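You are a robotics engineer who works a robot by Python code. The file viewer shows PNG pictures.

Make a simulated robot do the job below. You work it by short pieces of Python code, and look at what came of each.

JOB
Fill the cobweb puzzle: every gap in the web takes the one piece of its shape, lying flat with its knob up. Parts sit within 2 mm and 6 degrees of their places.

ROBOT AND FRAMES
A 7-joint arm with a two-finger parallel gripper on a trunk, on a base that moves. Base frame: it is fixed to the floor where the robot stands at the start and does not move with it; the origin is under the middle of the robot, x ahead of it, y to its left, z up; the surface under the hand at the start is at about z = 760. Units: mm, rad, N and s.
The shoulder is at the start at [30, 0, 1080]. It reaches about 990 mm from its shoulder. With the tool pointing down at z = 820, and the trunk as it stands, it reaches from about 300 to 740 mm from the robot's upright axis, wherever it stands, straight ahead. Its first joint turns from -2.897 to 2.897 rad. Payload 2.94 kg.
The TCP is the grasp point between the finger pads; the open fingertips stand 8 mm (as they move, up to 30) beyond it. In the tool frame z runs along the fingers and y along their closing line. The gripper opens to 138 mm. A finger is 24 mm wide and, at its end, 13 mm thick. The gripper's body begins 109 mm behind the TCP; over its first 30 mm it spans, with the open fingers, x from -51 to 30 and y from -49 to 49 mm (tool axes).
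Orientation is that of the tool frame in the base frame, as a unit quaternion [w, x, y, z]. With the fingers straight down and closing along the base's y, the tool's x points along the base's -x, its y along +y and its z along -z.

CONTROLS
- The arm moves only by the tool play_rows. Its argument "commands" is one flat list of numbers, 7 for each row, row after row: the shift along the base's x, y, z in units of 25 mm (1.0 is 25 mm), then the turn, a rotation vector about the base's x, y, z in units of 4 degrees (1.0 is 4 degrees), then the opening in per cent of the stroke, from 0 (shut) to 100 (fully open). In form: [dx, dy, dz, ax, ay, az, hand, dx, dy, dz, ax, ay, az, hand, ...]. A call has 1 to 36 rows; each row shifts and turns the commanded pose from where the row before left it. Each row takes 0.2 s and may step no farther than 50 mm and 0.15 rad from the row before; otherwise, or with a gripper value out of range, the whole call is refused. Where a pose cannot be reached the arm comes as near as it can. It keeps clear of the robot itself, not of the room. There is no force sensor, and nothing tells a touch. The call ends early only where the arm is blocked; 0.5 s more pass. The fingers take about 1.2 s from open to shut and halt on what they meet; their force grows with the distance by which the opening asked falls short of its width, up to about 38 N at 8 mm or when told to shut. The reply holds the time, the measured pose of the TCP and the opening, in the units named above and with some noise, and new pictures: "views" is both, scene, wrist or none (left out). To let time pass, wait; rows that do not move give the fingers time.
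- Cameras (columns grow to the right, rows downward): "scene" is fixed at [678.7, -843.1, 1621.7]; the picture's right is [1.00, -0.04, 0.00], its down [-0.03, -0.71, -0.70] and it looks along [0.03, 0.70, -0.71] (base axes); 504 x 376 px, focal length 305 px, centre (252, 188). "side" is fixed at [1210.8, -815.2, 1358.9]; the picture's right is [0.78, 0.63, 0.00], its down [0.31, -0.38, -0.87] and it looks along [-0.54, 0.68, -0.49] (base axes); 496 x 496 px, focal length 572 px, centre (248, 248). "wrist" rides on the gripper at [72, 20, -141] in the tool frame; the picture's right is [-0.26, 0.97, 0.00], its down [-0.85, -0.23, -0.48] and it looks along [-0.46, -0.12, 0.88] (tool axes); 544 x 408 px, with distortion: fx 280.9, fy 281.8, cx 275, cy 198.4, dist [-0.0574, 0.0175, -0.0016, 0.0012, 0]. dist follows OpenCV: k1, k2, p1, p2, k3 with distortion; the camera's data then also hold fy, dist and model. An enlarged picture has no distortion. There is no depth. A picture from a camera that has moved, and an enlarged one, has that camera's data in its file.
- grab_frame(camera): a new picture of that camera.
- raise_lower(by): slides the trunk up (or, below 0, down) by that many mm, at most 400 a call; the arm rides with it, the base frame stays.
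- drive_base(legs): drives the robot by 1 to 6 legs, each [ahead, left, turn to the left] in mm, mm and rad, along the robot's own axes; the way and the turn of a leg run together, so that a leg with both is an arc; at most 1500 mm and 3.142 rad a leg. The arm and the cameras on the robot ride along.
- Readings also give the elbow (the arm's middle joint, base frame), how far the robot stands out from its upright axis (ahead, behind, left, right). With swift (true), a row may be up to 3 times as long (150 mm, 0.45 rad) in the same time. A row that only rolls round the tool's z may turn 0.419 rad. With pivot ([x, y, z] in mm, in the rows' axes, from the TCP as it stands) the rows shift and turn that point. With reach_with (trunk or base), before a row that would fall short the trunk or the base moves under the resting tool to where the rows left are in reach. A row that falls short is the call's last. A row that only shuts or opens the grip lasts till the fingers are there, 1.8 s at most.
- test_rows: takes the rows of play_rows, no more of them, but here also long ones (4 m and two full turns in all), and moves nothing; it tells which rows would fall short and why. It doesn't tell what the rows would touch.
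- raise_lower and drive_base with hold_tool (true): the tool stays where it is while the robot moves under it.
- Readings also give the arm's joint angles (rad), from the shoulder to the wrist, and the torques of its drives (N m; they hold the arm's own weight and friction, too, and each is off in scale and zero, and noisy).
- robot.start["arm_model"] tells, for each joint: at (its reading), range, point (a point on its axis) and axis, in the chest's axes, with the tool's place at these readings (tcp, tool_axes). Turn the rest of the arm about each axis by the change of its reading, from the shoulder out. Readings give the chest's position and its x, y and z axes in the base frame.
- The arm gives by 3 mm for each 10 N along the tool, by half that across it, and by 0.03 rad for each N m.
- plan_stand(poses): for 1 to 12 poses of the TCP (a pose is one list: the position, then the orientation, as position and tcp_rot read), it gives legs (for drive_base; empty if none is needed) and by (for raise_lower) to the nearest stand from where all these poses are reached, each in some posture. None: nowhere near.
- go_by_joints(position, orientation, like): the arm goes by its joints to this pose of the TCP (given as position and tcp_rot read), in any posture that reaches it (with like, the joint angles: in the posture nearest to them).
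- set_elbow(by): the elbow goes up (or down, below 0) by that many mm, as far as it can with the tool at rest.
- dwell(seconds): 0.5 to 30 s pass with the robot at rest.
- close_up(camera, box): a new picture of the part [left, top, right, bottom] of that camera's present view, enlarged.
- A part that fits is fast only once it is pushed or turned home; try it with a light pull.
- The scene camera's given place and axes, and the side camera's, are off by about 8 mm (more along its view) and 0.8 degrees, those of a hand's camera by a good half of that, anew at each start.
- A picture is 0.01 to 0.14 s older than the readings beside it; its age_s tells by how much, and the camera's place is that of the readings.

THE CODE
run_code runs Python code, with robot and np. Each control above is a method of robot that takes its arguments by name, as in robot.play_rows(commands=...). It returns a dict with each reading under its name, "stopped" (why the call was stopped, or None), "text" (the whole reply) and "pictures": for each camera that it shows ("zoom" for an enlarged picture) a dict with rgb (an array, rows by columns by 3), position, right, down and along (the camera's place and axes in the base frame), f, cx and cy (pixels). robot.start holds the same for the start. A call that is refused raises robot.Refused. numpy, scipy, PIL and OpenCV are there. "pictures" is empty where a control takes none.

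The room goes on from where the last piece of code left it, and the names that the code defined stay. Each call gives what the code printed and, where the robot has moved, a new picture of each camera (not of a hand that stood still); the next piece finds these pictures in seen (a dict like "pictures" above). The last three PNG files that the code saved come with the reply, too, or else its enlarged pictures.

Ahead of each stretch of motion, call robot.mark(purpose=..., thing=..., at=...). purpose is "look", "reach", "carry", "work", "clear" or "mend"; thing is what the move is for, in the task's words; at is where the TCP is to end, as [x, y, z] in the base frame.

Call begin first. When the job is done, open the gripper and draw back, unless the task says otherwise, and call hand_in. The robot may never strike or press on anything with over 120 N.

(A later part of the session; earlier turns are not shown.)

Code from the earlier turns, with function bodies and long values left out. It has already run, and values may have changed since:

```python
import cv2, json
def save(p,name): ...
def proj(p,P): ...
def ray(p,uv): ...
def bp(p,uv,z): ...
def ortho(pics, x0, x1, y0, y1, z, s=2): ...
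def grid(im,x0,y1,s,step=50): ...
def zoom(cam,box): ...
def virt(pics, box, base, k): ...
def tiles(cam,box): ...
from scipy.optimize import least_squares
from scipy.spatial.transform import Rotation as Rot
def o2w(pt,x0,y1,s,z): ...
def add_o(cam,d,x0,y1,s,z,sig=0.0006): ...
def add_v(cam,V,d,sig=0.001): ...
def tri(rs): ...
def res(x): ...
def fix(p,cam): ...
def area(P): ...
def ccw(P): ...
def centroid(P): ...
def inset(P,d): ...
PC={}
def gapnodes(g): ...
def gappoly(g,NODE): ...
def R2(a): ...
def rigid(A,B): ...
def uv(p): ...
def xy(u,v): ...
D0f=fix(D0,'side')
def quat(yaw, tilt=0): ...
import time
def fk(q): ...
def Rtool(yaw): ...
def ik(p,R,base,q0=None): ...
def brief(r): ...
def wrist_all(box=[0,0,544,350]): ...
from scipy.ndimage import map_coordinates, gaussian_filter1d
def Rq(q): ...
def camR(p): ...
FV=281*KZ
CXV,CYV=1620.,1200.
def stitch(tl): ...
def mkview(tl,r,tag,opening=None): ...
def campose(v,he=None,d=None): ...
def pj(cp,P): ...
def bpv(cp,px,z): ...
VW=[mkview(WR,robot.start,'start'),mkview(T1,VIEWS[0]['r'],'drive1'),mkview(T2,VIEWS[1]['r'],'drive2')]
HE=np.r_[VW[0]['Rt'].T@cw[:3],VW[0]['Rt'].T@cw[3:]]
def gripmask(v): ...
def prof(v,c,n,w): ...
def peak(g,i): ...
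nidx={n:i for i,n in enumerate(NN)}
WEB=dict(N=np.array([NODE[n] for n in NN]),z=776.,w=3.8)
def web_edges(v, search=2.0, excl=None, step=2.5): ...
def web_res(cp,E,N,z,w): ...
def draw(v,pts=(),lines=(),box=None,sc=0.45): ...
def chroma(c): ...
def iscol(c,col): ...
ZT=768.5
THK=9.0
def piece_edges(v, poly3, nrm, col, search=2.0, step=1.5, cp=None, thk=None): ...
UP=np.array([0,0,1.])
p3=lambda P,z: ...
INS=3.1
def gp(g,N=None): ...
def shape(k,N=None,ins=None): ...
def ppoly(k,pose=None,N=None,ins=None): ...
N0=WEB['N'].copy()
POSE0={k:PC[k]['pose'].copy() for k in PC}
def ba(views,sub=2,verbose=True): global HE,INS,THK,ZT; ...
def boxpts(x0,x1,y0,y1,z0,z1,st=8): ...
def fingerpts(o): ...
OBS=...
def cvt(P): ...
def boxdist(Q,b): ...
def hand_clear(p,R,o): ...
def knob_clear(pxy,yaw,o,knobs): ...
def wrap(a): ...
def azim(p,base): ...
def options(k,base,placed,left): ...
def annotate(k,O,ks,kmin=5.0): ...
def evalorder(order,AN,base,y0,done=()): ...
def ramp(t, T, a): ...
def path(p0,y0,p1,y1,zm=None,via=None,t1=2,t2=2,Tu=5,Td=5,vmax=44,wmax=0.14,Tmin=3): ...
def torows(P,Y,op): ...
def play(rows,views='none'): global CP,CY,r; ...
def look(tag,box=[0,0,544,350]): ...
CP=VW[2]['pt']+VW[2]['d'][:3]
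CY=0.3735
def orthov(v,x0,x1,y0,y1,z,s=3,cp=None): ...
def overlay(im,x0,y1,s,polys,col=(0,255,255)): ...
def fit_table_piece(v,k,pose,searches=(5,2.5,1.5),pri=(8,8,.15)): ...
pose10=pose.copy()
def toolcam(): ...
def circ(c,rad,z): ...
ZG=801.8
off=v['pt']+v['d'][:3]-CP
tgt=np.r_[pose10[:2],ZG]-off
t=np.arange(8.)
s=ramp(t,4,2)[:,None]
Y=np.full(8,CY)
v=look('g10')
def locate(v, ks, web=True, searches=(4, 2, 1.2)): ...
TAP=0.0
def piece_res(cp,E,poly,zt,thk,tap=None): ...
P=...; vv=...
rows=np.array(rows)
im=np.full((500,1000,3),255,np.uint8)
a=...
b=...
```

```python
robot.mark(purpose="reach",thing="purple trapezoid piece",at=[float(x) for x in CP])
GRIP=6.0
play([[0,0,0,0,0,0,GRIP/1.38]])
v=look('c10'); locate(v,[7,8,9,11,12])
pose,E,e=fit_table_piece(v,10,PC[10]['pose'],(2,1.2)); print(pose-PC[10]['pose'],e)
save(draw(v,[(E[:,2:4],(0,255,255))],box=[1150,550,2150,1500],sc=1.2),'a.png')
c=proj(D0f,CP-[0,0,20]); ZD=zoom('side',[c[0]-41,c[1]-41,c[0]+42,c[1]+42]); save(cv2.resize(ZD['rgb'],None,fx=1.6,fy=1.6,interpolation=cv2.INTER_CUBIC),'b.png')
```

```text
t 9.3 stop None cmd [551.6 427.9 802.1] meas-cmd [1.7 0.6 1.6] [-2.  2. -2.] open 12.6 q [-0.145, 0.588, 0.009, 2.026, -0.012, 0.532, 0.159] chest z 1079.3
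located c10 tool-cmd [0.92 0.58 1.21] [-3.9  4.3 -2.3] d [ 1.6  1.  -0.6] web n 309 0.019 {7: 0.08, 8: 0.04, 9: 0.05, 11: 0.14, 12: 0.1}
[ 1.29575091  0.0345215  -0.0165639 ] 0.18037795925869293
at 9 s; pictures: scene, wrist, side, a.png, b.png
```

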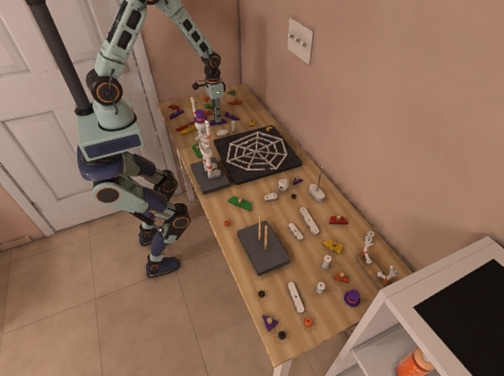

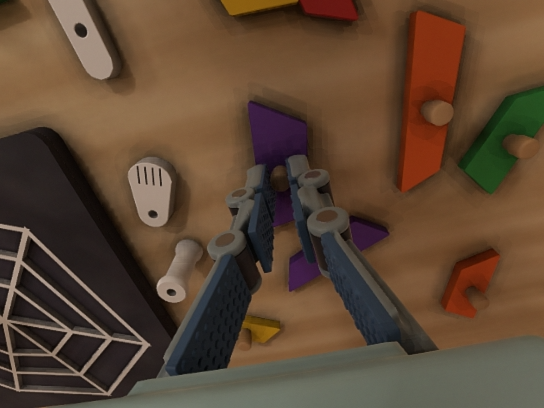

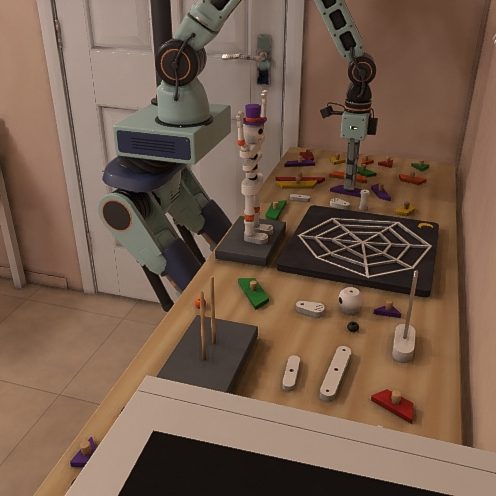

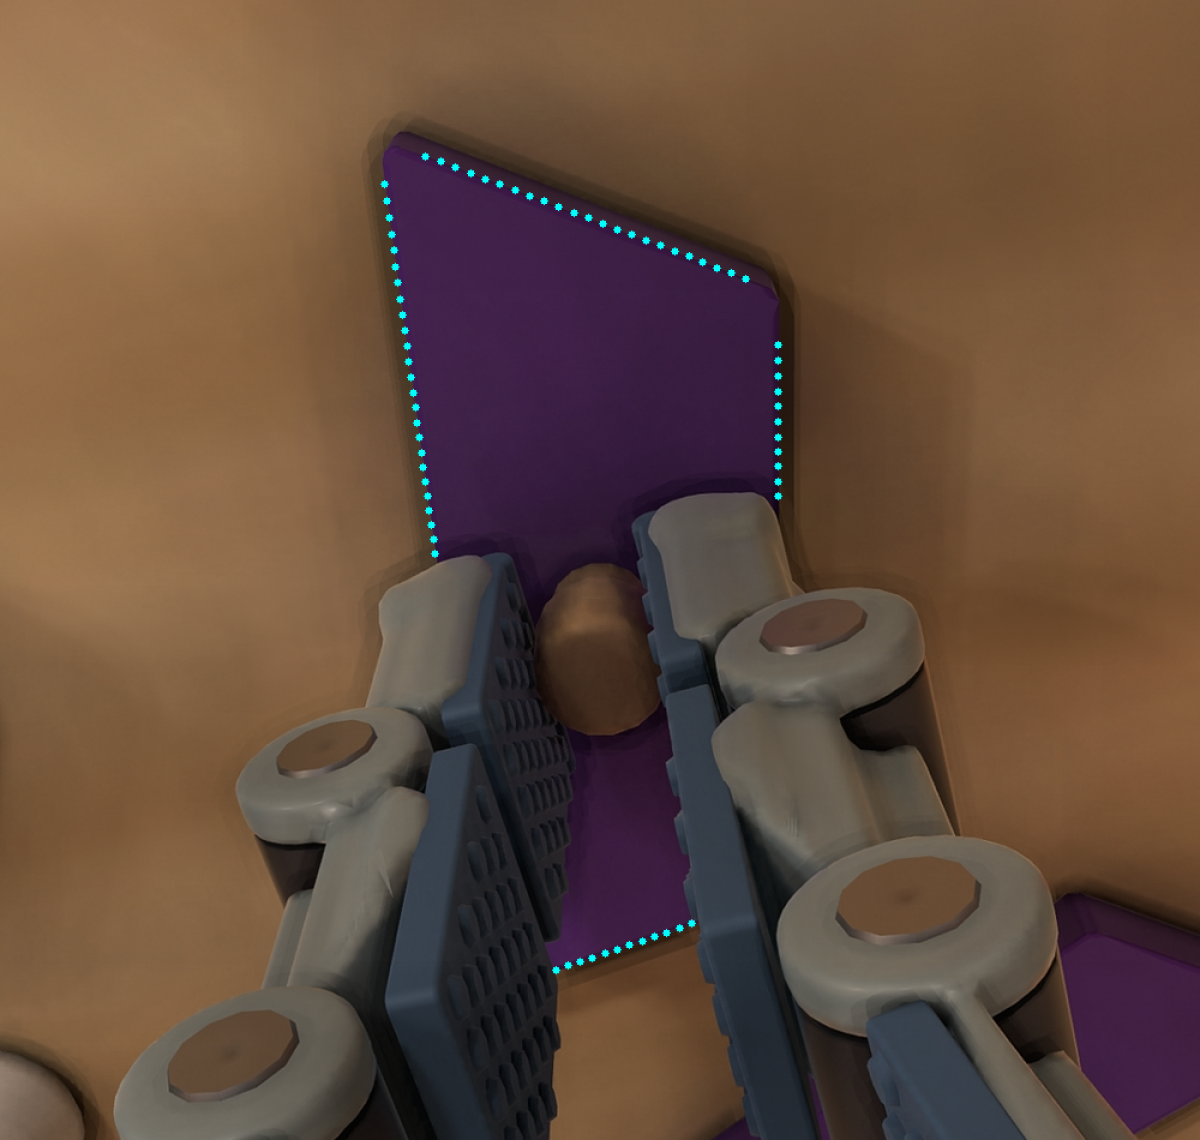

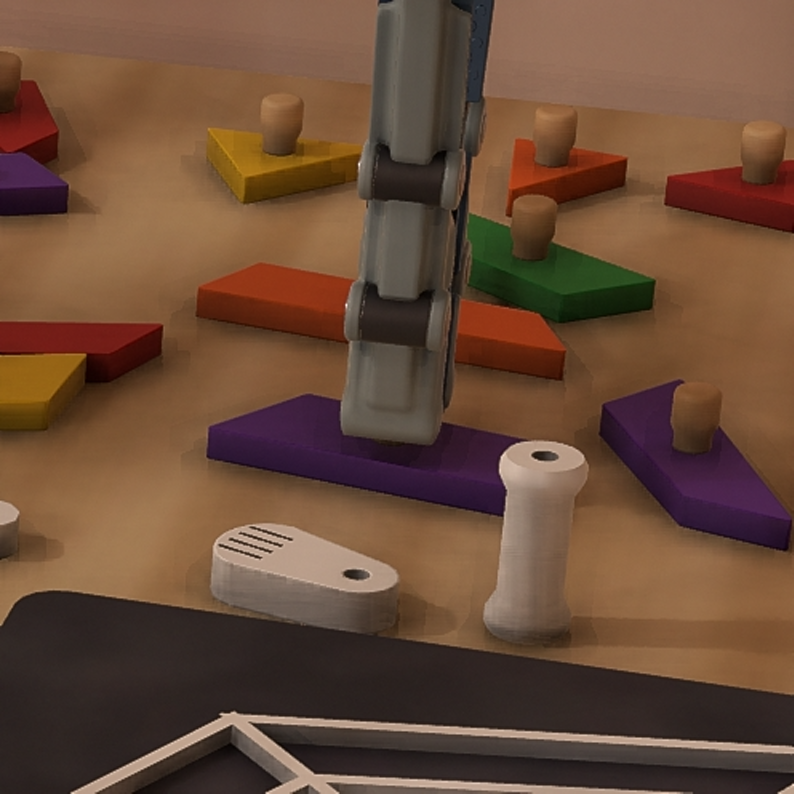

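```python
PLACED=[]; LEFT=set(range(1,22))
def outline(k,st=5):
    S=shape(k); return np.vstack([np.linspace(S[i],S[(i+1)%len(S)],int(np.linalg.norm(S[(i+1)%len(S)]-S[i])/st)+2) for i in range(len(S))])
def pathcheck(P,Y,o,k=None,rel=0.,zrel=43.,skip=()):
    # k: carried piece, rel: its angle less the tool's yaw, zrel: its bottom under the TCP
    tt=np.linspace(0,len(P)-1,3*len(P)-2); Pi=np.stack([np.interp(tt,np.arange(len(P)),P[:,i]) for i in range(3)],1); Yi=np.interp(tt,np.arange(len(P)),Y)
    kn=np.array([np.r_[PC[j]['pose'][:2],785] for j in LEFT if j!=k and j not in skip]+[np.r_[PC[j]['dest'],796] for j in PLACED if j!=k and j not in skip]).reshape(-1,3)
    hc=(999,); pc=(999,); kc=(999,); fp=fingerpts(o); fp=fp[fp[:,2]>0]
    for t,p,y in zip(tt,Pi,Yi):
        hc=min(hc,hand_clear(p,Rtool(y),o)+(round(t,1),)); Q=fp@Rtool(y).T+p
        if k is not None:
            B=p3(outline(k)@R2(y+rel).T+p[:2],p[2]-zrel); Q=np.vstack([Q,B]); pc=min(pc,min((boxdist(cvt(B),b).min(),b[0],round(t,1)) for b in OBS))
        if len(kn):
            d=np.hypot(np.maximum(np.linalg.norm(Q[:,None,:2]-kn[None,:,:2],axis=-1)-7,0),np.maximum(Q[:,None,2]-kn[None,:,2],0)); kc=min(kc,(d.min(),round(t,1)))
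    print('rows',len(P)-1,'clear hand',hc,'piece',pc,'knobs',kc); return hc[0],pc[0],kc[0]
np.set_printoptions(suppress=True,legacy='1.25')
k=10; pose=pose+[-0.5,-0.2,0]
HELD=dict(k=k,rel=pose[2]-CY,dxy=R2(-CY)@(pose[:2]-v['p'][:2]),zrel=v['p'][2]-(ZT-THK)); print(HELD)
y1=CY+wrap(-pose[2]); tgt=np.r_[PC[k]['dest']-R2(y1)@HELD['dxy']-[0.9,0.5],WEB['z']+2.5+HELD['zrel']-0.5]
P,Y=path(CP,CY,tgt,y1,zm=878,t1=2,t2=3,Tu=5,Td=6,vmax=42); c=pathcheck(P,Y,13,k,HELD['rel']); print(P.round())
if min(c)>8:
    robot.mark(purpose="carry",thing="purple trapezoid piece",at=[float(x) for x in tgt-[0,0,8]])
    play(torows(P,Y,GRIP)); LEFT.discard(k)
    v=look('p10'); locate(v,[])
    save(draw(v,sc=.42),'a.png'); save(draw(v,box=[1150,550,2150,1500],sc=1.2),'b.png')
```

```text
{'k': 10, 'rel': -1.2161865154424736, 'dxy': array([ 1.39436011, -0.93654224]), 'zrel': 43.17029017213656}
rows 18 clear hand (38.5, 'bone', 5.3) piece (25.0, 'bone', 5.3) knobs (36.83260957869123, 0.0)
[[552. 428. 802.]
 [552. 428. 807.]
 [552. 428. 827.]
 [554. 425. 853.]
 [567. 410. 873.]
 [591. 381. 878.]
 [617. 350. 878.]
 [643. 319. 878.]
 [670. 288. 878.]
 [696. 257. 878.]
 [722. 226. 878.]
 [748. 195. 878.]
 [775. 164. 878.]
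 [798. 136. 876.]
 [812. 120. 866.]
 [814. 118. 850.]
 [814. 118. 834.]
 [814. 118. 823.]
 [814. 118. 821.]]
t 13.2 stop None cmd [813.9 117.5 821.3] meas-cmd [ 0.2 -0.9 -0.3] [-7.  3. -5.] open 12.6 q [0.588, 1.018, 0.138, 1.087, -0.14, 1.044, -1.285] chest z 1079.3
located p10 tool-cmd [ 1.01 -1.58  0.32] [-7.2  2.8 -3.6] d [ 2.5 -1.   0.2] web n 602 0.037 {}
at 13 s; pictures: scene, wrist, side, a.png, b.png
```

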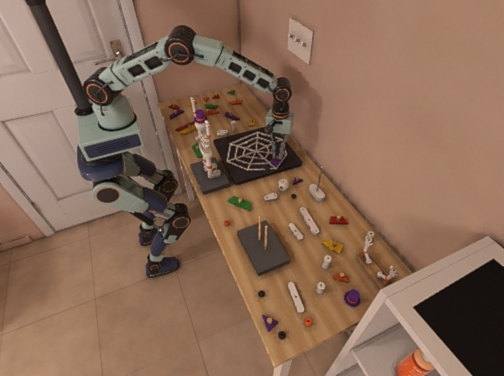

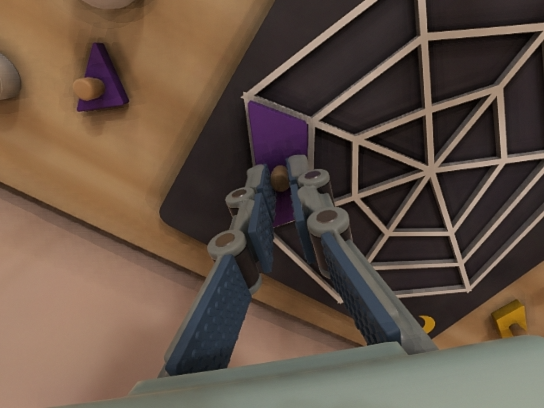

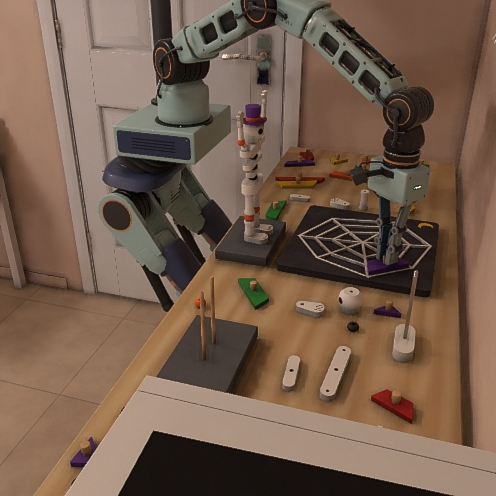

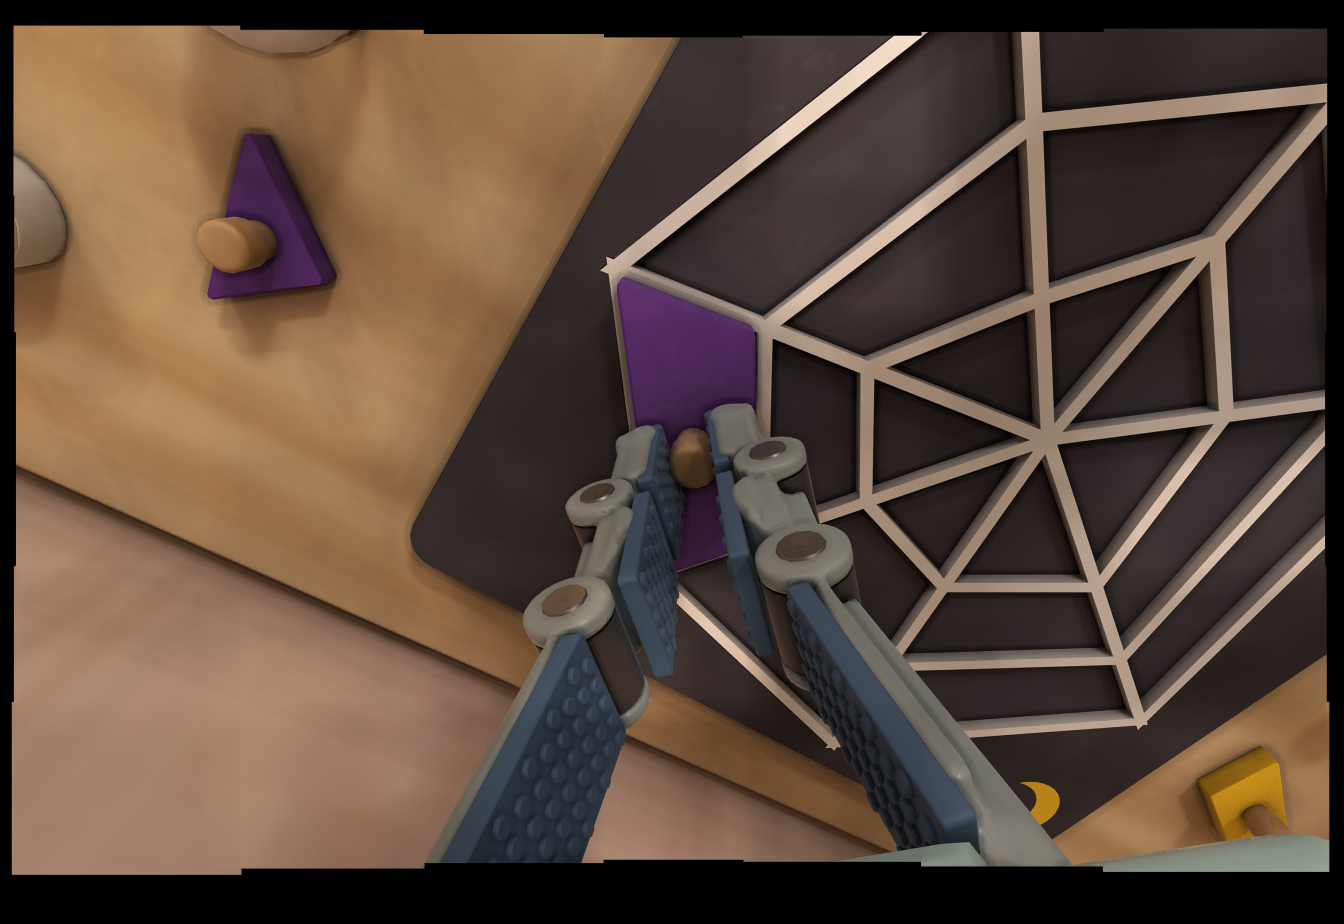

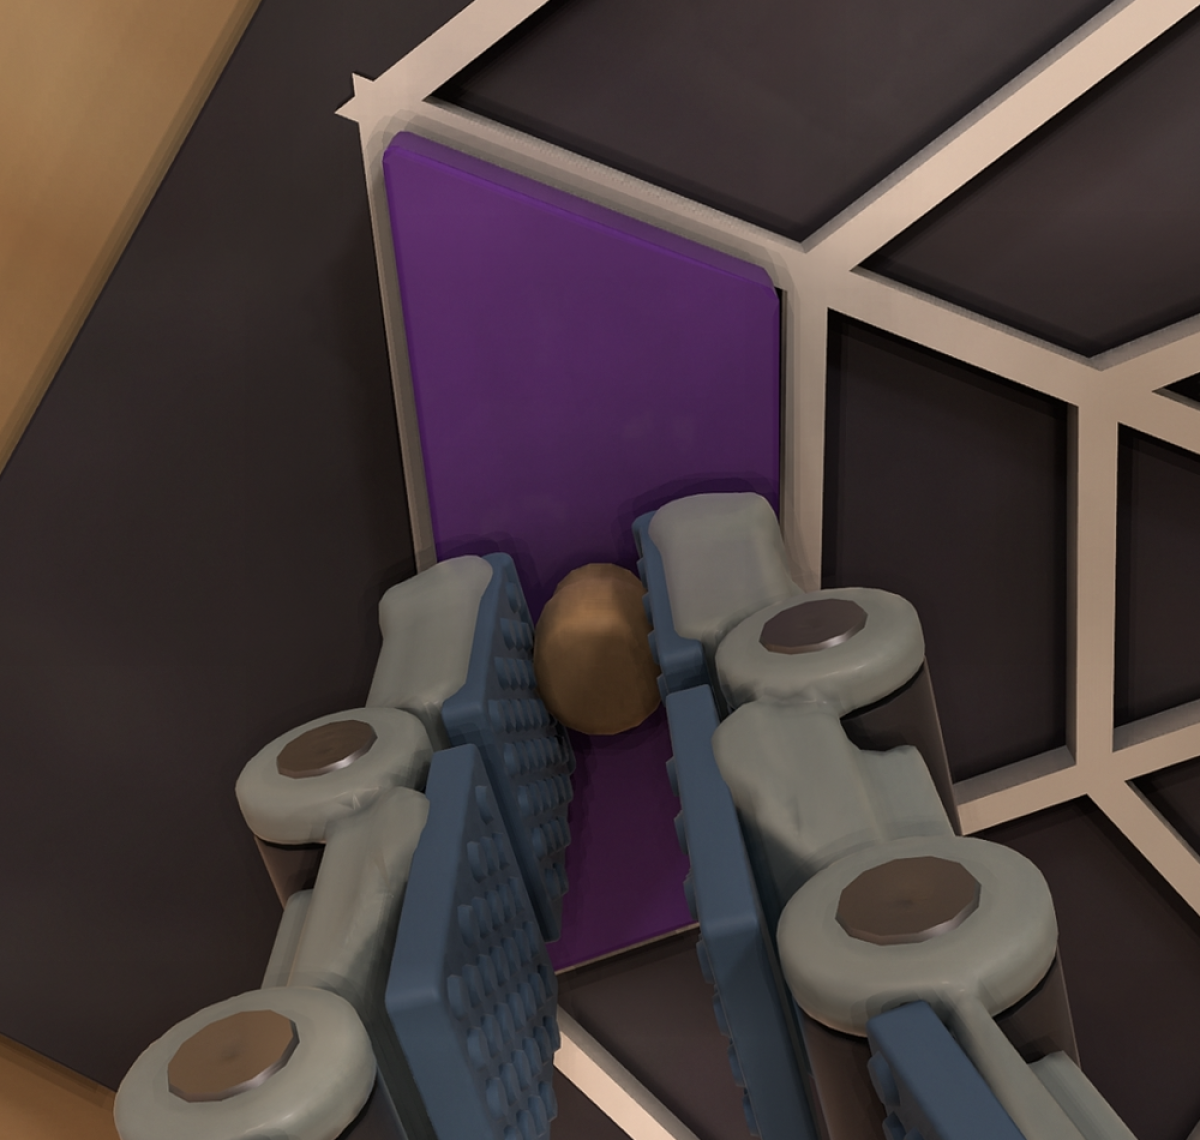

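```python
RHO=0.6
def piece_res(cp,E,poly,zt,thk,rho=None):
    rho=RHO if rho is None else rho
    i=E[:,0].astype(int); a=poly[i]; e=np.roll(poly,-1,0)[i]-a; e/=np.linalg.norm(e,axis=1)[:,None]; n=np.stack([e[:,1],-e[:,0]],1)
    t=abs(((cp[0][:2]-a)*n).sum(1)/(cp[0][2]-zt))
    return ((bpv(cp,E[:,2:4],zt-thk*E[:,1])[:,:2]-a)*n).sum(1)+rho*(1+t-np.sqrt(1+t*t))
_pe=piece_edges
def piece_edges(v,poly3,nrm,col,search=2.0,step=1.5,cp=None,thk=None,graze=False):
    E=_pe(v,poly3,nrm,col,search,step,cp,thk)
    if graze or len(E)==0: return E
    cp=campose(v) if cp is None else cp; e=np.roll(poly3,-1,0)-poly3; e/=np.linalg.norm(e,axis=1)[:,None]; n=np.cross(e,nrm)
    t=((cp[0]-poly3)*n).sum(1)/((cp[0]-poly3)@nrm); t=t[E[:,0].astype(int)]
    return E[(t<0.02)|(t>0.22)]
def ba(views,sub=3,verbose=True):
    global HE,ZT,THK,INS,RHO
    ks=sorted({k for v in views for k in v['PE']}); nv=len(views); G=56
    def unpack(x): return x[:6],x[6:50].reshape(-1,2),x[50],x[51],x[52],x[53],x[54],x[55],x[G:G+6*nv].reshape(-1,6),x[G+6*nv:].reshape(-1,3)
    def f(x):
        he,N,z,w,zt,thk,ins,rho,D,PP=unpack(x); out=[he[:3]/3,he[3:]/.005,((N-N0)/3).ravel(),[(z-776)/3,(zt-768.5)/3,(thk-9)/1,(rho-.6)/.3]]
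        pol={k:ppoly(k,PP[i],N,ins) for i,k in enumerate(ks)}
        out.append(((PP-np.array([POSE0[k] for k in ks]))/[4,4,.05]).ravel())
        for v,d in zip(views,D):
            cp=campose(v,he,d); off=np.array(v['r']['position'])-v['pt']
            out+=[d[:3]/1.1,(d[:3]-off)/0.6,d[3:]/.0012]
            if len(v['E']): out.append(web_res(cp,v['E'][::sub],N,z,w)/.15)
            for k,E in v['PE'].items(): out.append(piece_res(cp,E[::sub],pol[k],zt,thk,rho)/.3)
        return np.concatenate(out)
    x0=np.r_[HE,WEB['N'].ravel(),WEB['z'],WEB['w'],ZT,THK,INS,RHO,np.ravel([v['d'] for v in views]),np.ravel([PC[k]['pose'] for k in ks])]
    s=least_squares(f,x0,loss='soft_l1',x_scale='jac',max_nfev=12,ftol=1e-5)
    he,N,z,w,zt,thk,ins,rho,D,PP=unpack(s.x); print('node change max',abs(N-WEB['N']).max().round(2)); HE=he.copy(); WEB.update(N=N.copy(),z=z,w=w); ZT,THK,INS,RHO=zt,thk,ins,rho
    for v,d in zip(views,D): v['d']=d.copy()
    for i,k in enumerate(ks): PC[k]['pose']=PP[i].copy()
    for k in PC: PC[k]['dest']=centroid(gp(PC[k]['gap']))
    sd=np.sqrt(np.diag(np.linalg.inv(s.jac.T@s.jac)))
    print('HE',he[:3].round(2),np.degrees(he[3:]).round(3),'sd',sd[:3].round(2),'z %.2f w %.2f zt %.2f thk %.2f ins %.2f rho %.2f'%(z,w,zt,thk,ins,rho),'O',N[nidx['O']].round(2))
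    if verbose:
        for v in views:
            cp=campose(v); print(v['tag'],v['d'][:3].round(2),(v['d'][3:]*1e3).round(1),'web %.3f'%(np.median(abs(web_res(cp,v['E'],N,z,w))) if len(v['E']) else 0),{k:round(float(np.median(abs(piece_res(cp,E,ppoly(k),zt,thk)))),2) for k,E in v['PE'].items()})
for vv in VW:
    vv['PE']={k:piece_edges(vv,p3(ppoly(k),ZT),UP,PC[k]['col'],1.5) for k in vv['PE']}; vv['PE']={k:E for k,E in vv['PE'].items() if len(E)>20}
pose,E,e=fit_table_piece(v,17,PC[17]['pose']); print('17',pose-PC[17]['pose'],len(E),e); v['PE'][17]=E
VW.append(v); t0=time.time(); ba(VW); print(time.time()-t0)
```

```text
17 [0.68431246 1.23214386 0.04421241] 66 0.2546847174316199
node change max 0.59
HE [-0.36 -2.95  0.78] [0.243 0.221 0.48 ] sd [0.57 0.62 1.81] z 776.02 w 4.08 zt 769.29 thk 9.44 ins 2.52 rho 0.48 O [728.57 183.18]
start [ 1.35  1.03 -0.26] [-0.6  1.6 -0.4] web 0.019 {14: 0.03, 15: 0.05, 16: 0.06, 18: 0.05, 19: 0.35}
drive1 [ 0.02  1.   -0.08] [-0.1 -0.9 -0. ] web 0.016 {1: 0.08, 3: 0.02, 4: 0.07, 5: 0.01, 6: 0.04, 7: 0.07, 8: 0.03, 9: 0.07, 11: 0.1, 12: 0.06, 13: 0.02, 14: 0.06, 15: 0.05, 18: 0.03}
drive2 [-0.78 -1.29  0.52] [0.3 1.4 1. ] web 0.014 {2: 0.03, 3: 0.03, 4: 0.09, 7: 0.06, 8: 0.04, 9: 0.08, 11: 0.07, 12: 0.09, 13: 0.06, 14: 0.01, 15: 0.02, 17: 0.11}
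h10 [ 1.21  0.16 -1.15] [-0.1  0.5  0.4] web 0.013 {1: 0.06, 2: 0.03, 3: 0.02, 4: 0.03, 7: 0.07, 8: 0.03, 9: 0.03, 11: 0.06, 13: 0.02, 14: 0.03}
g10 [ 1.46  1.07 -0.65] [ 1.1 -1.1 -0.6] web 0.012 {7: 0.03, 8: 0.05, 9: 0.05, 10: 0.05, 11: 0.11, 12: 0.11}
p10 [ 1.96 -0.74 -0.2 ] [-0.9  0.7 -0.7] web 0.017 {17: 0.1}
33.703036069869995
at 13 s; pictures: none, as the robot has not moved
```

```python
def held_poly(k,x): 
    R=Rot.from_rotvec([x[4],x[5],0]).as_matrix()@Rot.from_euler('z',x[3]).as_matrix()
    return p3(shape(k),0)@R.T+x[:3],R[:,2]
def held_res(cp,E,P,nrm):
    i=E[:,0].astype(int); a=P[i]-nrm*THK*E[:,1:2]; e=np.roll(P,-1,0)[i]-P[i]; e/=np.linalg.norm(e,axis=1)[:,None]; n=np.cross(e,nrm)
    d=np.c_[(E[:,2]-CXV)/FV,(E[:,3]-CYV)/FV,np.ones(len(E))]@cp[1].T
    X=cp[0]+d*(((a-cp[0])@nrm)/(d@nrm))[:,None]; t=abs(((cp[0]-a)*n).sum(1)/((cp[0]-a)@nrm))
    return ((X-a)*n).sum(1)+RHO*(1+t-np.sqrt(1+t*t))
def fit_held(v,H,searches=(3,1.5,1.0),show='b.png',sz=0.35,st=0.006):
    k=H['k']; cp=campose(v); yaw=v['CY']+v['rv'][2]
    tilt=v['rv'][:2]-R2(v['CY']-H['gy'])@H['grv'][:2]
    x0=np.r_[v['p'][:2]+R2(yaw)@H['dxy']+np.array([-tilt[1],tilt[0]])*34,v['p'][2]-H['zrel']+THK,wrap(yaw+H['rel']),tilt]; x=x0.copy()
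    for s in searches:
        P,nrm=held_poly(k,x); E=piece_edges(v,P,nrm,PC[k]['col'],s,step=1.0,graze=True)
        if len(E)<20: print('few edges',len(E)); return None
        x=least_squares(lambda x:np.r_[held_res(cp,E,*held_poly(k,x))/.25,(x-x0)/[3,3,sz,.1,st,st]],x,loss='soft_l1',x_scale=[1,1,1,.02,.02,.02]).x
    P,nrm=held_poly(k,x); rs=held_res(cp,E,P,nrm); B=P-nrm*THK; c=x[:3]-nrm*THK
    err=np.r_[c[:2]-PC[k]['dest'],x[3]]
    G=inset(gp(PC[k]['gap']),2.0); e=np.roll(G,-1,0)-G; e/=np.linalg.norm(e,axis=1)[:,None]; n=np.c_[-e[:,1],e[:,0]]
    cl=min(((B[:,:2]-G[i])@n[i]).min() for i in range(len(G)))
    print('held',k,'err',err[:2].round(2),'yaw %.2f deg'%np.degrees(err[2]),'bottom over web %.2f'%(c[2]-WEB['z']),'tilt',(x[4:]*1e3).round(0),'vs prior',(x-x0)[:3].round(2),((x-x0)[3:]*1e3).round(0),'min play %.2f'%cl,
          'sides',[(int((E[:,0]==i).sum()),round(float(np.median(rs[E[:,0]==i])),2)) for i in range(len(P)) if (E[:,0]==i).any()])
    if show:
        px=pj(cp,np.vstack([P,p3(gp(PC[k]['gap']),WEB['z'])])); lo=px.min(0)-70; hi=px.max(0)+70
        save(draw(v,[(E[:,2:4],(0,255,255)),(v['E'][:,2:4],(0,255,0))],box=[lo[0],lo[1],hi[0],hi[1]],sc=min(1.0,800/(hi-lo).max())),show)
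    return dict(x=x,err=err,zb=c[2],play=cl,E=E,rs=rs)
HELD['gy']=PC[10]['g']; HELD['grv']=np.array([-.0035,.004,-.0025]); HELD['zrel']=803.2-(ZT-THK)
locate(v,[17],searches=(1.2,)); F=fit_held(v,HELD)
# depth of the gaps: the walls' foot lines in this view
cp=campose(v); 
for a_,b_ in (('F1','G1'),('O','G1'),('O','F1'),('G1','A1'),('F2','G2'),('B2','A2')):
    a,b=WEB['N'][nidx[a_]],WEB['N'][nidx[b_]]; e=(b-a)/np.linalg.norm(b-a); n=np.array([-e[1],e[0]]); n*=np.sign((cp[0][:2]-a)@n)
    zs=np.arange(778,764,-.1); P=np.array([[np.r_[a+(b-a)*s+n*2,z] for z in zs] for s in (.4,.45,.5,.55,.6)]); px=pj(cp,P)
    L=map_coordinates(v['img'][...,0].astype(float),[px[...,1],px[...,0]],order=1).mean(0); print(a_,b_,L[::5].round().astype(int).tolist())
```

```text
located p10 tool-cmd [ 0.45 -1.36 -0.03] [-5.9  2.1 -3.9] d [ 2.  -0.8 -0.2] web n 601 0.018 {17: 0.1}
held 10 err [-0.91 -2.81] yaw 0.62 deg bottom over web 2.17 tilt [1. 2.] vs prior [-0.9  -0.69  0.32] [15.  2.  0.] min play -1.78 sides [(19, -0.02), (15, -0.0), (39, 0.01), (17, 0.01)]
F1 G1 [170, 171, 170, 169, 109, 70, 68, 66, 64, 61, 58, 52, 45, 38, 20, 13, 15, 20, 24, 27, 29, 31, 31, 32, 32, 33, 33, 34]
O G1 [171, 171, 170, 173, 145, 119, 119, 115, 110, 106, 101, 97, 91, 95, 60, 22, 27, 27, 28, 31, 32, 36, 38, 39, 40, 41, 42, 42]
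O F1 [154, 153, 153, 152, 122, 95, 93, 91, 89, 85, 78, 71, 64, 60, 38, 19, 21, 25, 28, 32, 35, 36, 37, 37, 37, 38, 38, 38]
G1 A1 [217, 217, 217, 217, 171, 114, 112, 111, 109, 104, 98, 90, 81, 75, 50, 31, 38, 43, 47, 50, 52, 53, 53, 54, 54, 54, 55, 55]
F2 G2 [0, 0, 0, 0, 0, 0, 0, 0, 0, 0, 0, 0, 0, 0, 0, 4, 10, 21, 29, 30, 31, 31, 33, 34, 35, 35, 37, 40]
B2 A2 [171, 170, 170, 172, 136, 119, 117, 113, 111, 106, 101, 96, 92, 92, 47, 26, 28, 31, 35, 38, 41, 43, 44, 44, 45, 44, 44, 45]
at 13 s; pictures: b.png
```

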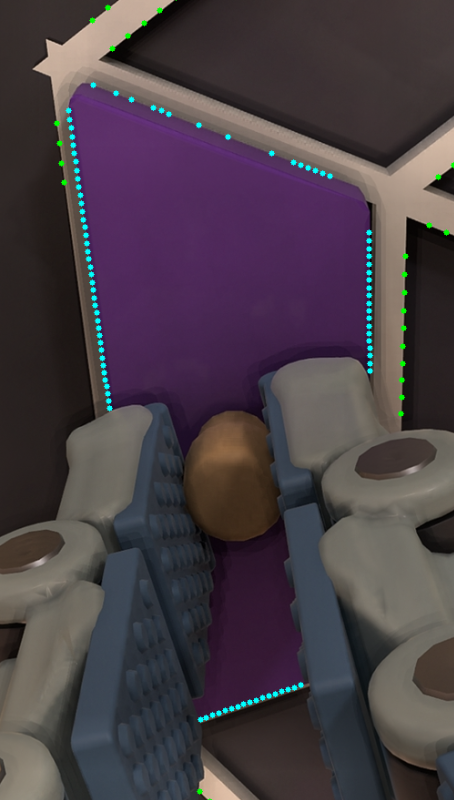

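```python
def nudge(F,v,dz,n=2,gain=1.0):
    dy=-F['err'][2]*gain; c=F['err'][:2]+PC[HELD['k']]['dest']-v['p'][:2]
    d=-F['err'][:2]*gain-(R2(dy)@c-c)
    return np.tile(np.r_[d/25,dz/25,0,0,np.degrees(dy)/4,0]/n+np.r_[np.zeros(6),GRIP/1.38],(n,1))
def upd_held(F,v):
    yaw=v['CY']+v['rv'][2]; tilt=v['rv'][:2]-R2(v['CY']-HELD['gy'])@HELD['grv'][:2]
    HELD['rel']=F['x'][3]-yaw; HELD['dxy']=R2(-yaw)@(F['x'][:2]-v['p'][:2]-np.array([-tilt[1],tilt[0]])*34)
NEAR=[120,20,460,330]
upd_held(F,v)
play(nudge(F,v,-1.0))
v=look('p10b',[60,0,544,330]); locate(v,[17]); F=fit_held(v,HELD)
```

```text
t 14.1 stop None cmd [814.8 120.3 820.3] meas-cmd [-1.  -0.2  1.4] [ 6. -1.  0.] open 12.6 q [0.588, 1.021, 0.14, 1.082, -0.134, 1.047, -1.278] chest z 1079.3
located p10b tool-cmd [ 0.52 -0.96  0.45] [ 2.3  2.2 -1.5] d [ 0.7 -0.1 -0. ] web n 625 0.017 {17: 0.11}
held 10 err [0.03 0.65] yaw 0.11 deg bottom over web 1.85 tilt [10.  2.] vs prior [-0.05 -0.1   0.51] [-1.  2. -0.] min play -0.02 sides [(18, 0.01), (25, 0.01), (39, 0.01), (17, 0.01)]
at 14 s; pictures: scene, wrist, side, b.png
```

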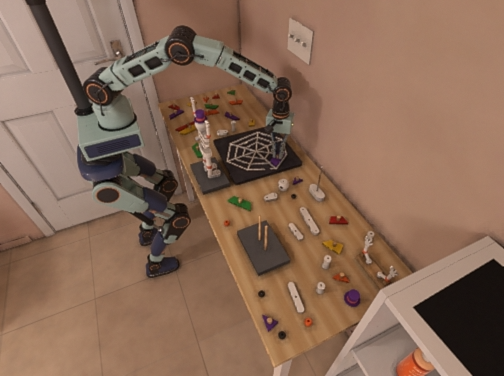

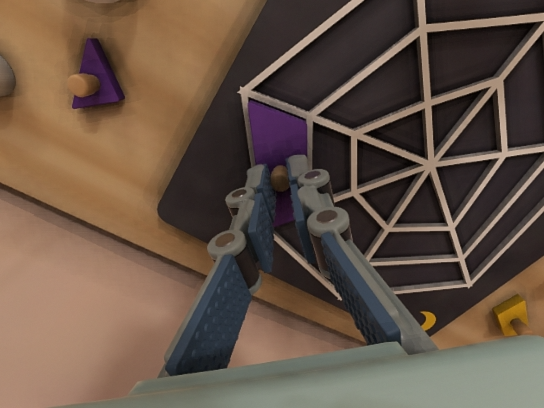

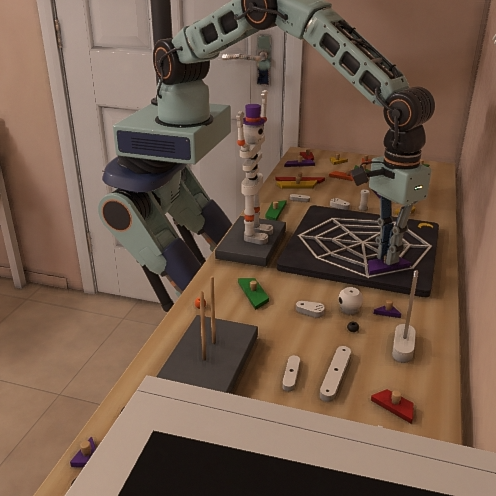

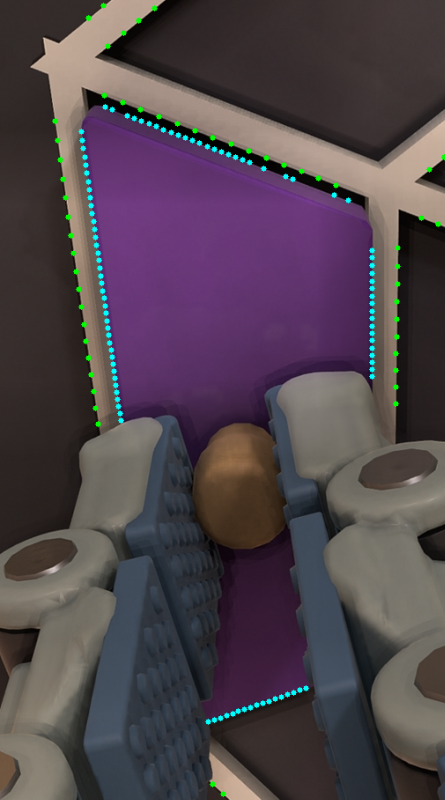

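```python
upd_held(F,v)
ZF=WEB['z']-5.0
def lower(F,v,gain=1.0,extra=0.3):
    h=F['zb']-WEB['z']; d1=-max(h-1.2,0.0); rest=ZF-extra-F['zb']-d1
    a=nudge(F,v,d1,n=1,gain=gain); g=GRIP/1.38
    return np.vstack([a,[[0,0,rest*f/25,0,0,0,g] for f in (0.2,0.45,0.35)]])
play(lower(F,v,0.85))
v=look('i10',[60,0,544,330]); locate(v,[17]); F=fit_held(v,HELD)
```

```text
t 15.1 stop None cmd [814.7 119.8 813.1] meas-cmd [0.1 0.2 1.9] [-1.  2.  2.] open 12.6 q [0.585, 1.035, 0.138, 1.077, -0.138, 1.042, -1.278] chest z 1079.3
located i10 tool-cmd [ 1.11 -0.47  1.47] [-2.3  3.5  2.9] d [ 0.7 -0.1  0.4] web n 611 0.019 {17: 0.11}
held 10 err [0.96 0.77] yaw -0.23 deg bottom over web -4.83 tilt [-16.  13.] vs prior [ 0.53  0.58 -0.04] [ -9. -19.  10.] min play -0.32 sides [(18, 0.02), (28, -0.06), (38, 0.02), (17, -0.03)]
at 15 s; pictures: scene, wrist, side, b.png
```

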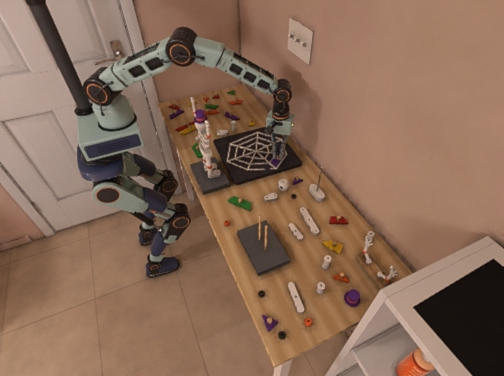

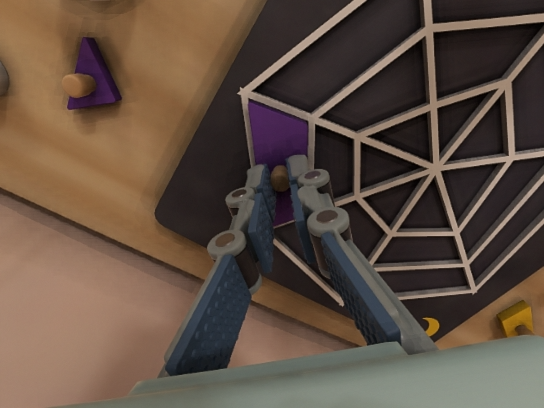

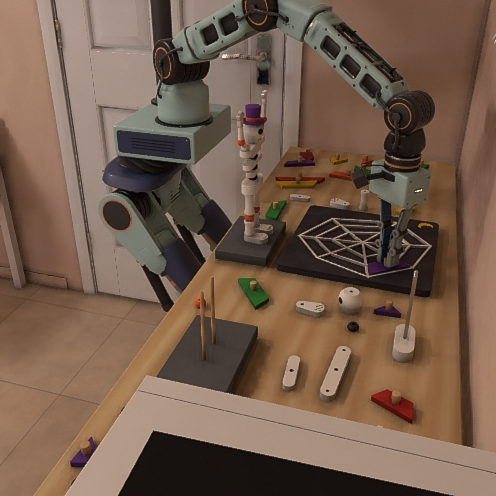

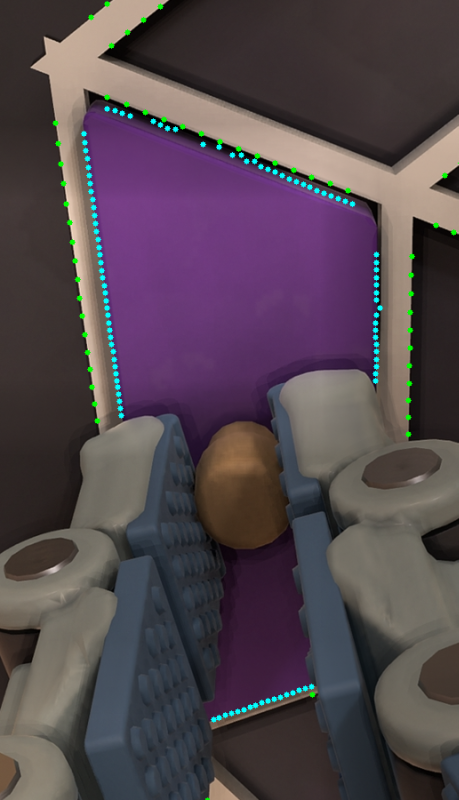

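```python
vi=v; vh=VW[-1]
a=draw(vh,box=[1430,620,1850,900],sc=1.65); b=draw(vi,box=[1430,620,1850,900],sc=1.65)
c=draw(vh,box=[1500,1200,1920,1400],sc=1.65); d=draw(vi,box=[1500,1200,1920,1400],sc=1.65)
save(np.vstack([np.hstack([a,b]),np.hstack([c,d])]),'a.png')
c=proj(D0f,CP-[0,0,35]); ZD=zoom('side',[c[0]-41,c[1]-41,c[0]+42,c[1]+42]); save(cv2.resize(ZD['rgb'],None,fx=1.8,fy=1.8,interpolation=cv2.INTER_CUBIC),'b.png')
```

```text
at 15 s; pictures: a.png, b.png
```

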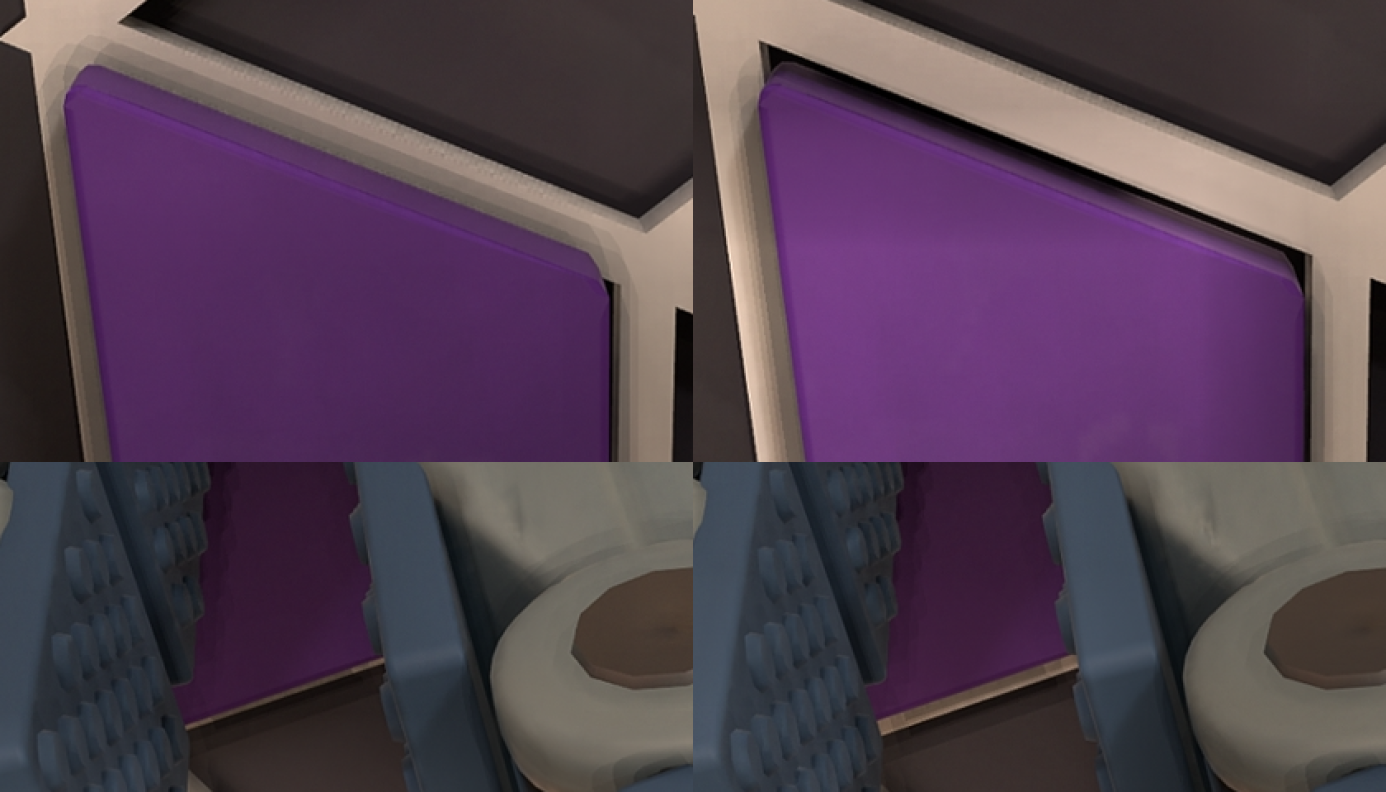

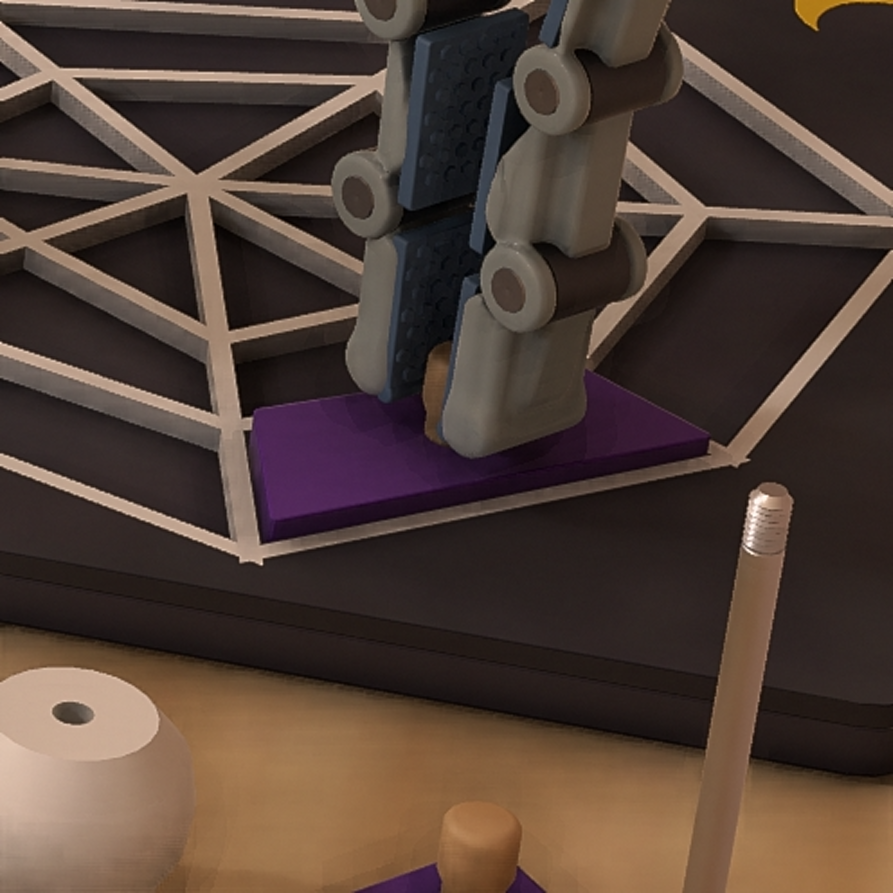

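```python
REFC={'red':(1.45,-0.15),'orange':(1.0,-0.85),'yellow':(0.38,-1.6),'green':(-0.65,-0.8),'purple':(0.72,0.8)}
_iscol=iscol
def iscol(c,col):
    if col.endswith('~'):
        d=np.array(REFC[col[:-1]])-[0.22,-0.1]; ch=chroma(c)-[0.22,-0.1]; s=ch@d/(d@d); o=abs(ch@np.array([-d[1],d[0]]))/(d@d)
        return (s>0.27)&(o<0.15+0.45*s)
    return _iscol(c,col)
def held_edges(v,P,nrm,col,s):
    A=piece_edges(v,P,nrm,col,s,step=1.0,graze=True); B=piece_edges(v,P,nrm,col+'~',s,step=1.0,graze=True)
    return np.vstack([A[A[:,1]==0],B[B[:,1]==1]])
def held_prior(v,H):
    yaw=v['CY']+v['rv'][2]; tilt=v['rv'][:2]-R2(v['CY']-H['gy'])@H['grv'][:2]
    return np.r_[v['p'][:2]+R2(yaw)@H['dxy']+np.array([-tilt[1],tilt[0]])*34,v['p'][2]-H['zrel']+THK,wrap(yaw+H['rel']),tilt]
def report(k,x):
    P,nrm=held_poly(k,x); B=P-nrm*THK; c=x[:3]-nrm*THK; err=np.r_[c[:2]-PC[k]['dest'],wrap(x[3])]
    G=inset(gp(PC[k]['gap']),2.0); e=np.roll(G,-1,0)-G; e/=np.linalg.norm(e,axis=1)[:,None]; n=np.c_[-e[:,1],e[:,0]]
    return dict(x=x,err=err,zb=c[2],play=min(((B[:,:2]-G[i])@n[i]).min() for i in range(len(G))),zmax=B[:,2].max())
def fit_held(v,H,searches=(3,1.5,1.0),show='b.png',sz=0.3,st=0.005):
    k=H['k']; cp=campose(v); x0=held_prior(v,H); x=x0.copy()
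    for s in searches:
        P,nrm=held_poly(k,x); E=held_edges(v,P,nrm,PC[k]['col'],s)
        if len(E)<15: print('few edges',len(E)); return None
        so=least_squares(lambda x:np.r_[held_res(cp,E,*held_poly(k,x))/.25,(x-x0)/[3,3,sz,.1,st,st]],x,loss='soft_l1',x_scale=[1,1,1,.02,.02,.02]); x=so.x
    P,nrm=held_poly(k,x); rs=held_res(cp,E,P,nrm); F=report(k,x); F.update(E=E,rs=rs); sd=np.sqrt(np.diag(np.linalg.inv(so.jac.T@so.jac)))
    print('held',k,'err',F['err'][:2].round(2),'yaw %.2f'%np.degrees(F['err'][2]),'over web %.2f'%(F['zb']-WEB['z']),'tilt',(x[4:]*1e3).round(0),'vs prior',(x-x0)[:3].round(2),((x-x0)[3:]*1e3).round(0),'play %.2f'%F['play'],'sd',sd[:2].round(2),np.degrees(sd[3]).round(2),
          'sides',[(int((E[:,0]==i).sum()),round(float(np.median(rs[E[:,0]==i])),2)) for i in range(len(P)) if (E[:,0]==i).any()])
    if show:
        px=pj(cp,np.vstack([P,p3(gp(PC[k]['gap']),WEB['z'])])); lo=px.min(0)-70; hi=px.max(0)+70
        save(draw(v,[(E[:,2:4],(0,255,255)),(v['E'][:,2:4],(0,255,0))],box=[lo[0],lo[1],hi[0],hi[1]],sc=min(1.0,800/(hi-lo).max())),show)
    return F
def seated(v,H,show='b.png'):
    k=H['k']; cp=campose(v); x=held_prior(v,H); P,nrm=held_poly(k,x); E=piece_edges(v,P,nrm,PC[k]['col'],2.0,step=1.0,graze=True); E=E[E[:,1]==0]; rs=held_res(cp,E,P,nrm); F=report(k,x)
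    print('seated?',k,'err',F['err'][:2].round(2),'yaw %.2f'%np.degrees(F['err'][2]),'over web %.2f'%(F['zb']-WEB['z']),'play %.2f'%F['play'],'slip',[(int((E[:,0]==i).sum()),np.percentile(rs[E[:,0]==i],[15,85]).round(2).tolist()) for i in range(len(P)) if (E[:,0]==i).any()])
    px=pj(cp,np.vstack([P,p3(gp(PC[k]['gap']),WEB['z'])])); lo=px.min(0)-70; hi=px.max(0)+70
    a=draw(v,lines=[(pj(cp,P),(0,255,255))],box=[lo[0],lo[1],hi[0],hi[1]],sc=min(1.0,700/(hi-lo).max()))
    c=proj(D0f,np.r_[PC[k]['dest'],780]); b=cv2.resize(zoom('side',[c[0]-41,c[1]-41,c[0]+42,c[1]+42])['rgb'],(700,700),interpolation=cv2.INTER_CUBIC)
    save(np.hstack([cv2.copyMakeBorder(a,0,max(700-a.shape[0],0),0,0,0)[:700],b]),show); F['slip']=np.percentile(abs(rs),85) if len(rs) else 9
    return F
locate(vh,[17],searches=(1.2,)); Fh=fit_held(vh,HELD,show=None); upd_held(Fh,vh); seated(vi,HELD)
NAME={k:'%s %s piece'%(PC[k]['col'],'triangle' if PC[k]['gap'][2]=='1' else 'trapezoid') for k in PC}
ZH=826.
def go_next(k,zm=868,via=None,dry=False,open_to=20):
    kp=HELD['k']; tgt=np.r_[PC[k]['pose'][:2],ZH]
    if kp not in PLACED: PLACED.append(kp)
    P,Y=path(CP,CY,tgt,PC[k]['g'],zm=zm,via=via,t1=2,t2=1,Tu=5,Td=5); c=pathcheck(P,Y,28,skip=(kp,)); c2=pathcheck(P[:4],Y[:4],open_to,skip=(kp,))
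    if dry or c[0]<15 or c2[2]<3: print('NOT RUN',P.round()); return None
    op=np.full(len(P)-1,28.); op[:3]=open_to
    robot.mark(purpose="clear",thing=NAME[kp],at=[float(x) for x in CP]); play([[0,0,0,0,0,0,open_to/1.38]])
    robot.mark(purpose="reach",thing=NAME[k],at=[float(x) for x in np.r_[tgt[:2],ZG]]); play(torows(P,Y,op))
    return survey(k)
def survey(k):
    v=look('h%d'%k); near=[j for j in LEFT if j!=k and np.linalg.norm(PC[j]['pose'][:2]-CP[:2])<260]
    locate(v,near); pose,E,e=fit_table_piece(v,k,PC[k]['pose']); v['fit']=(pose,E,e)
    print('piece',k,None if pose is None else (pose-PC[k]['pose']).round(3),'sides',np.bincount(E[:,0].astype(int)),'res %.2f'%e)
    cp=campose(v); save(draw(v,[(E[:,2:4],(0,255,255))],lines=[(pj(cp,circ(PC[k]['pose'] if pose is None else pose,6.5,785)),(255,255,255))],box=[900,400,2400,1500],sc=.6),'a.png')
    return v
v=go_next(14)
```

```text
located p10 tool-cmd [ 0.45 -1.36 -0.03] [-5.9  2.1 -3.9] d [ 2.  -0.8 -0.2] web n 601 0.018 {17: 0.1}
held 10 err [-0.89 -2.78] yaw 0.64 over web 2.11 tilt [1. 2.] vs prior [0.07 0.14 0.26] [1. 1. 0.] play -1.75 sd [0.1  0.12] 0.18 sides [(18, -0.01), (5, 0.02), (38, 0.01), (17, 0.01)]
seated? 10 err [0.59 0.51] yaw 0.32 over web -4.79 play -0.21 slip [(19, [0.11, 0.16]), (39, [-0.07, 0.05]), (17, [-0.25, -0.13])]
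rows 17 clear hand (43.52415070085497, 'skel hand L', 9.7) piece (999,) knobs (13.462912017836272, 17.0)
rows 3 clear hand (75.14301533596131, 'back wall', 0.0) piece (999,) knobs (102.92686679088197, 0.0)
t 15.7 stop None cmd [814.7 119.8 813.1] meas-cmd [ 1.9  0.4 -0. ] [2. 1. 2.] open 19.9 q [0.586, 1.037, 0.138, 1.075, -0.136, 1.04, -1.278] chest z 1079.2
t 19.6 stop None cmd [425.8 379.2 826. ] meas-cmd [1.5 1.4 1.3] [ 3.  3. -5.] open 27.4 q [0.03, 0.318, 0.265, 2.463, -0.215, 0.379, -0.581] chest z 1079.3
located h14 tool-cmd [ 1.67 -0.8   1.16] [ 1.6  1.5 -2.8] d [ 0.8 -2.1  0.3] web n 0 0.000 {5: 0.06, 6: 0.07, 7: 0.03, 9: 0.03, 11: 0.03, 13: 0.05, 15: 0.01}
piece 14 [0.049 0.023 0.   ] sides [ 0  9 56] res 0.02
at 20 s; pictures: scene, wrist, side, b.png, a.png
```

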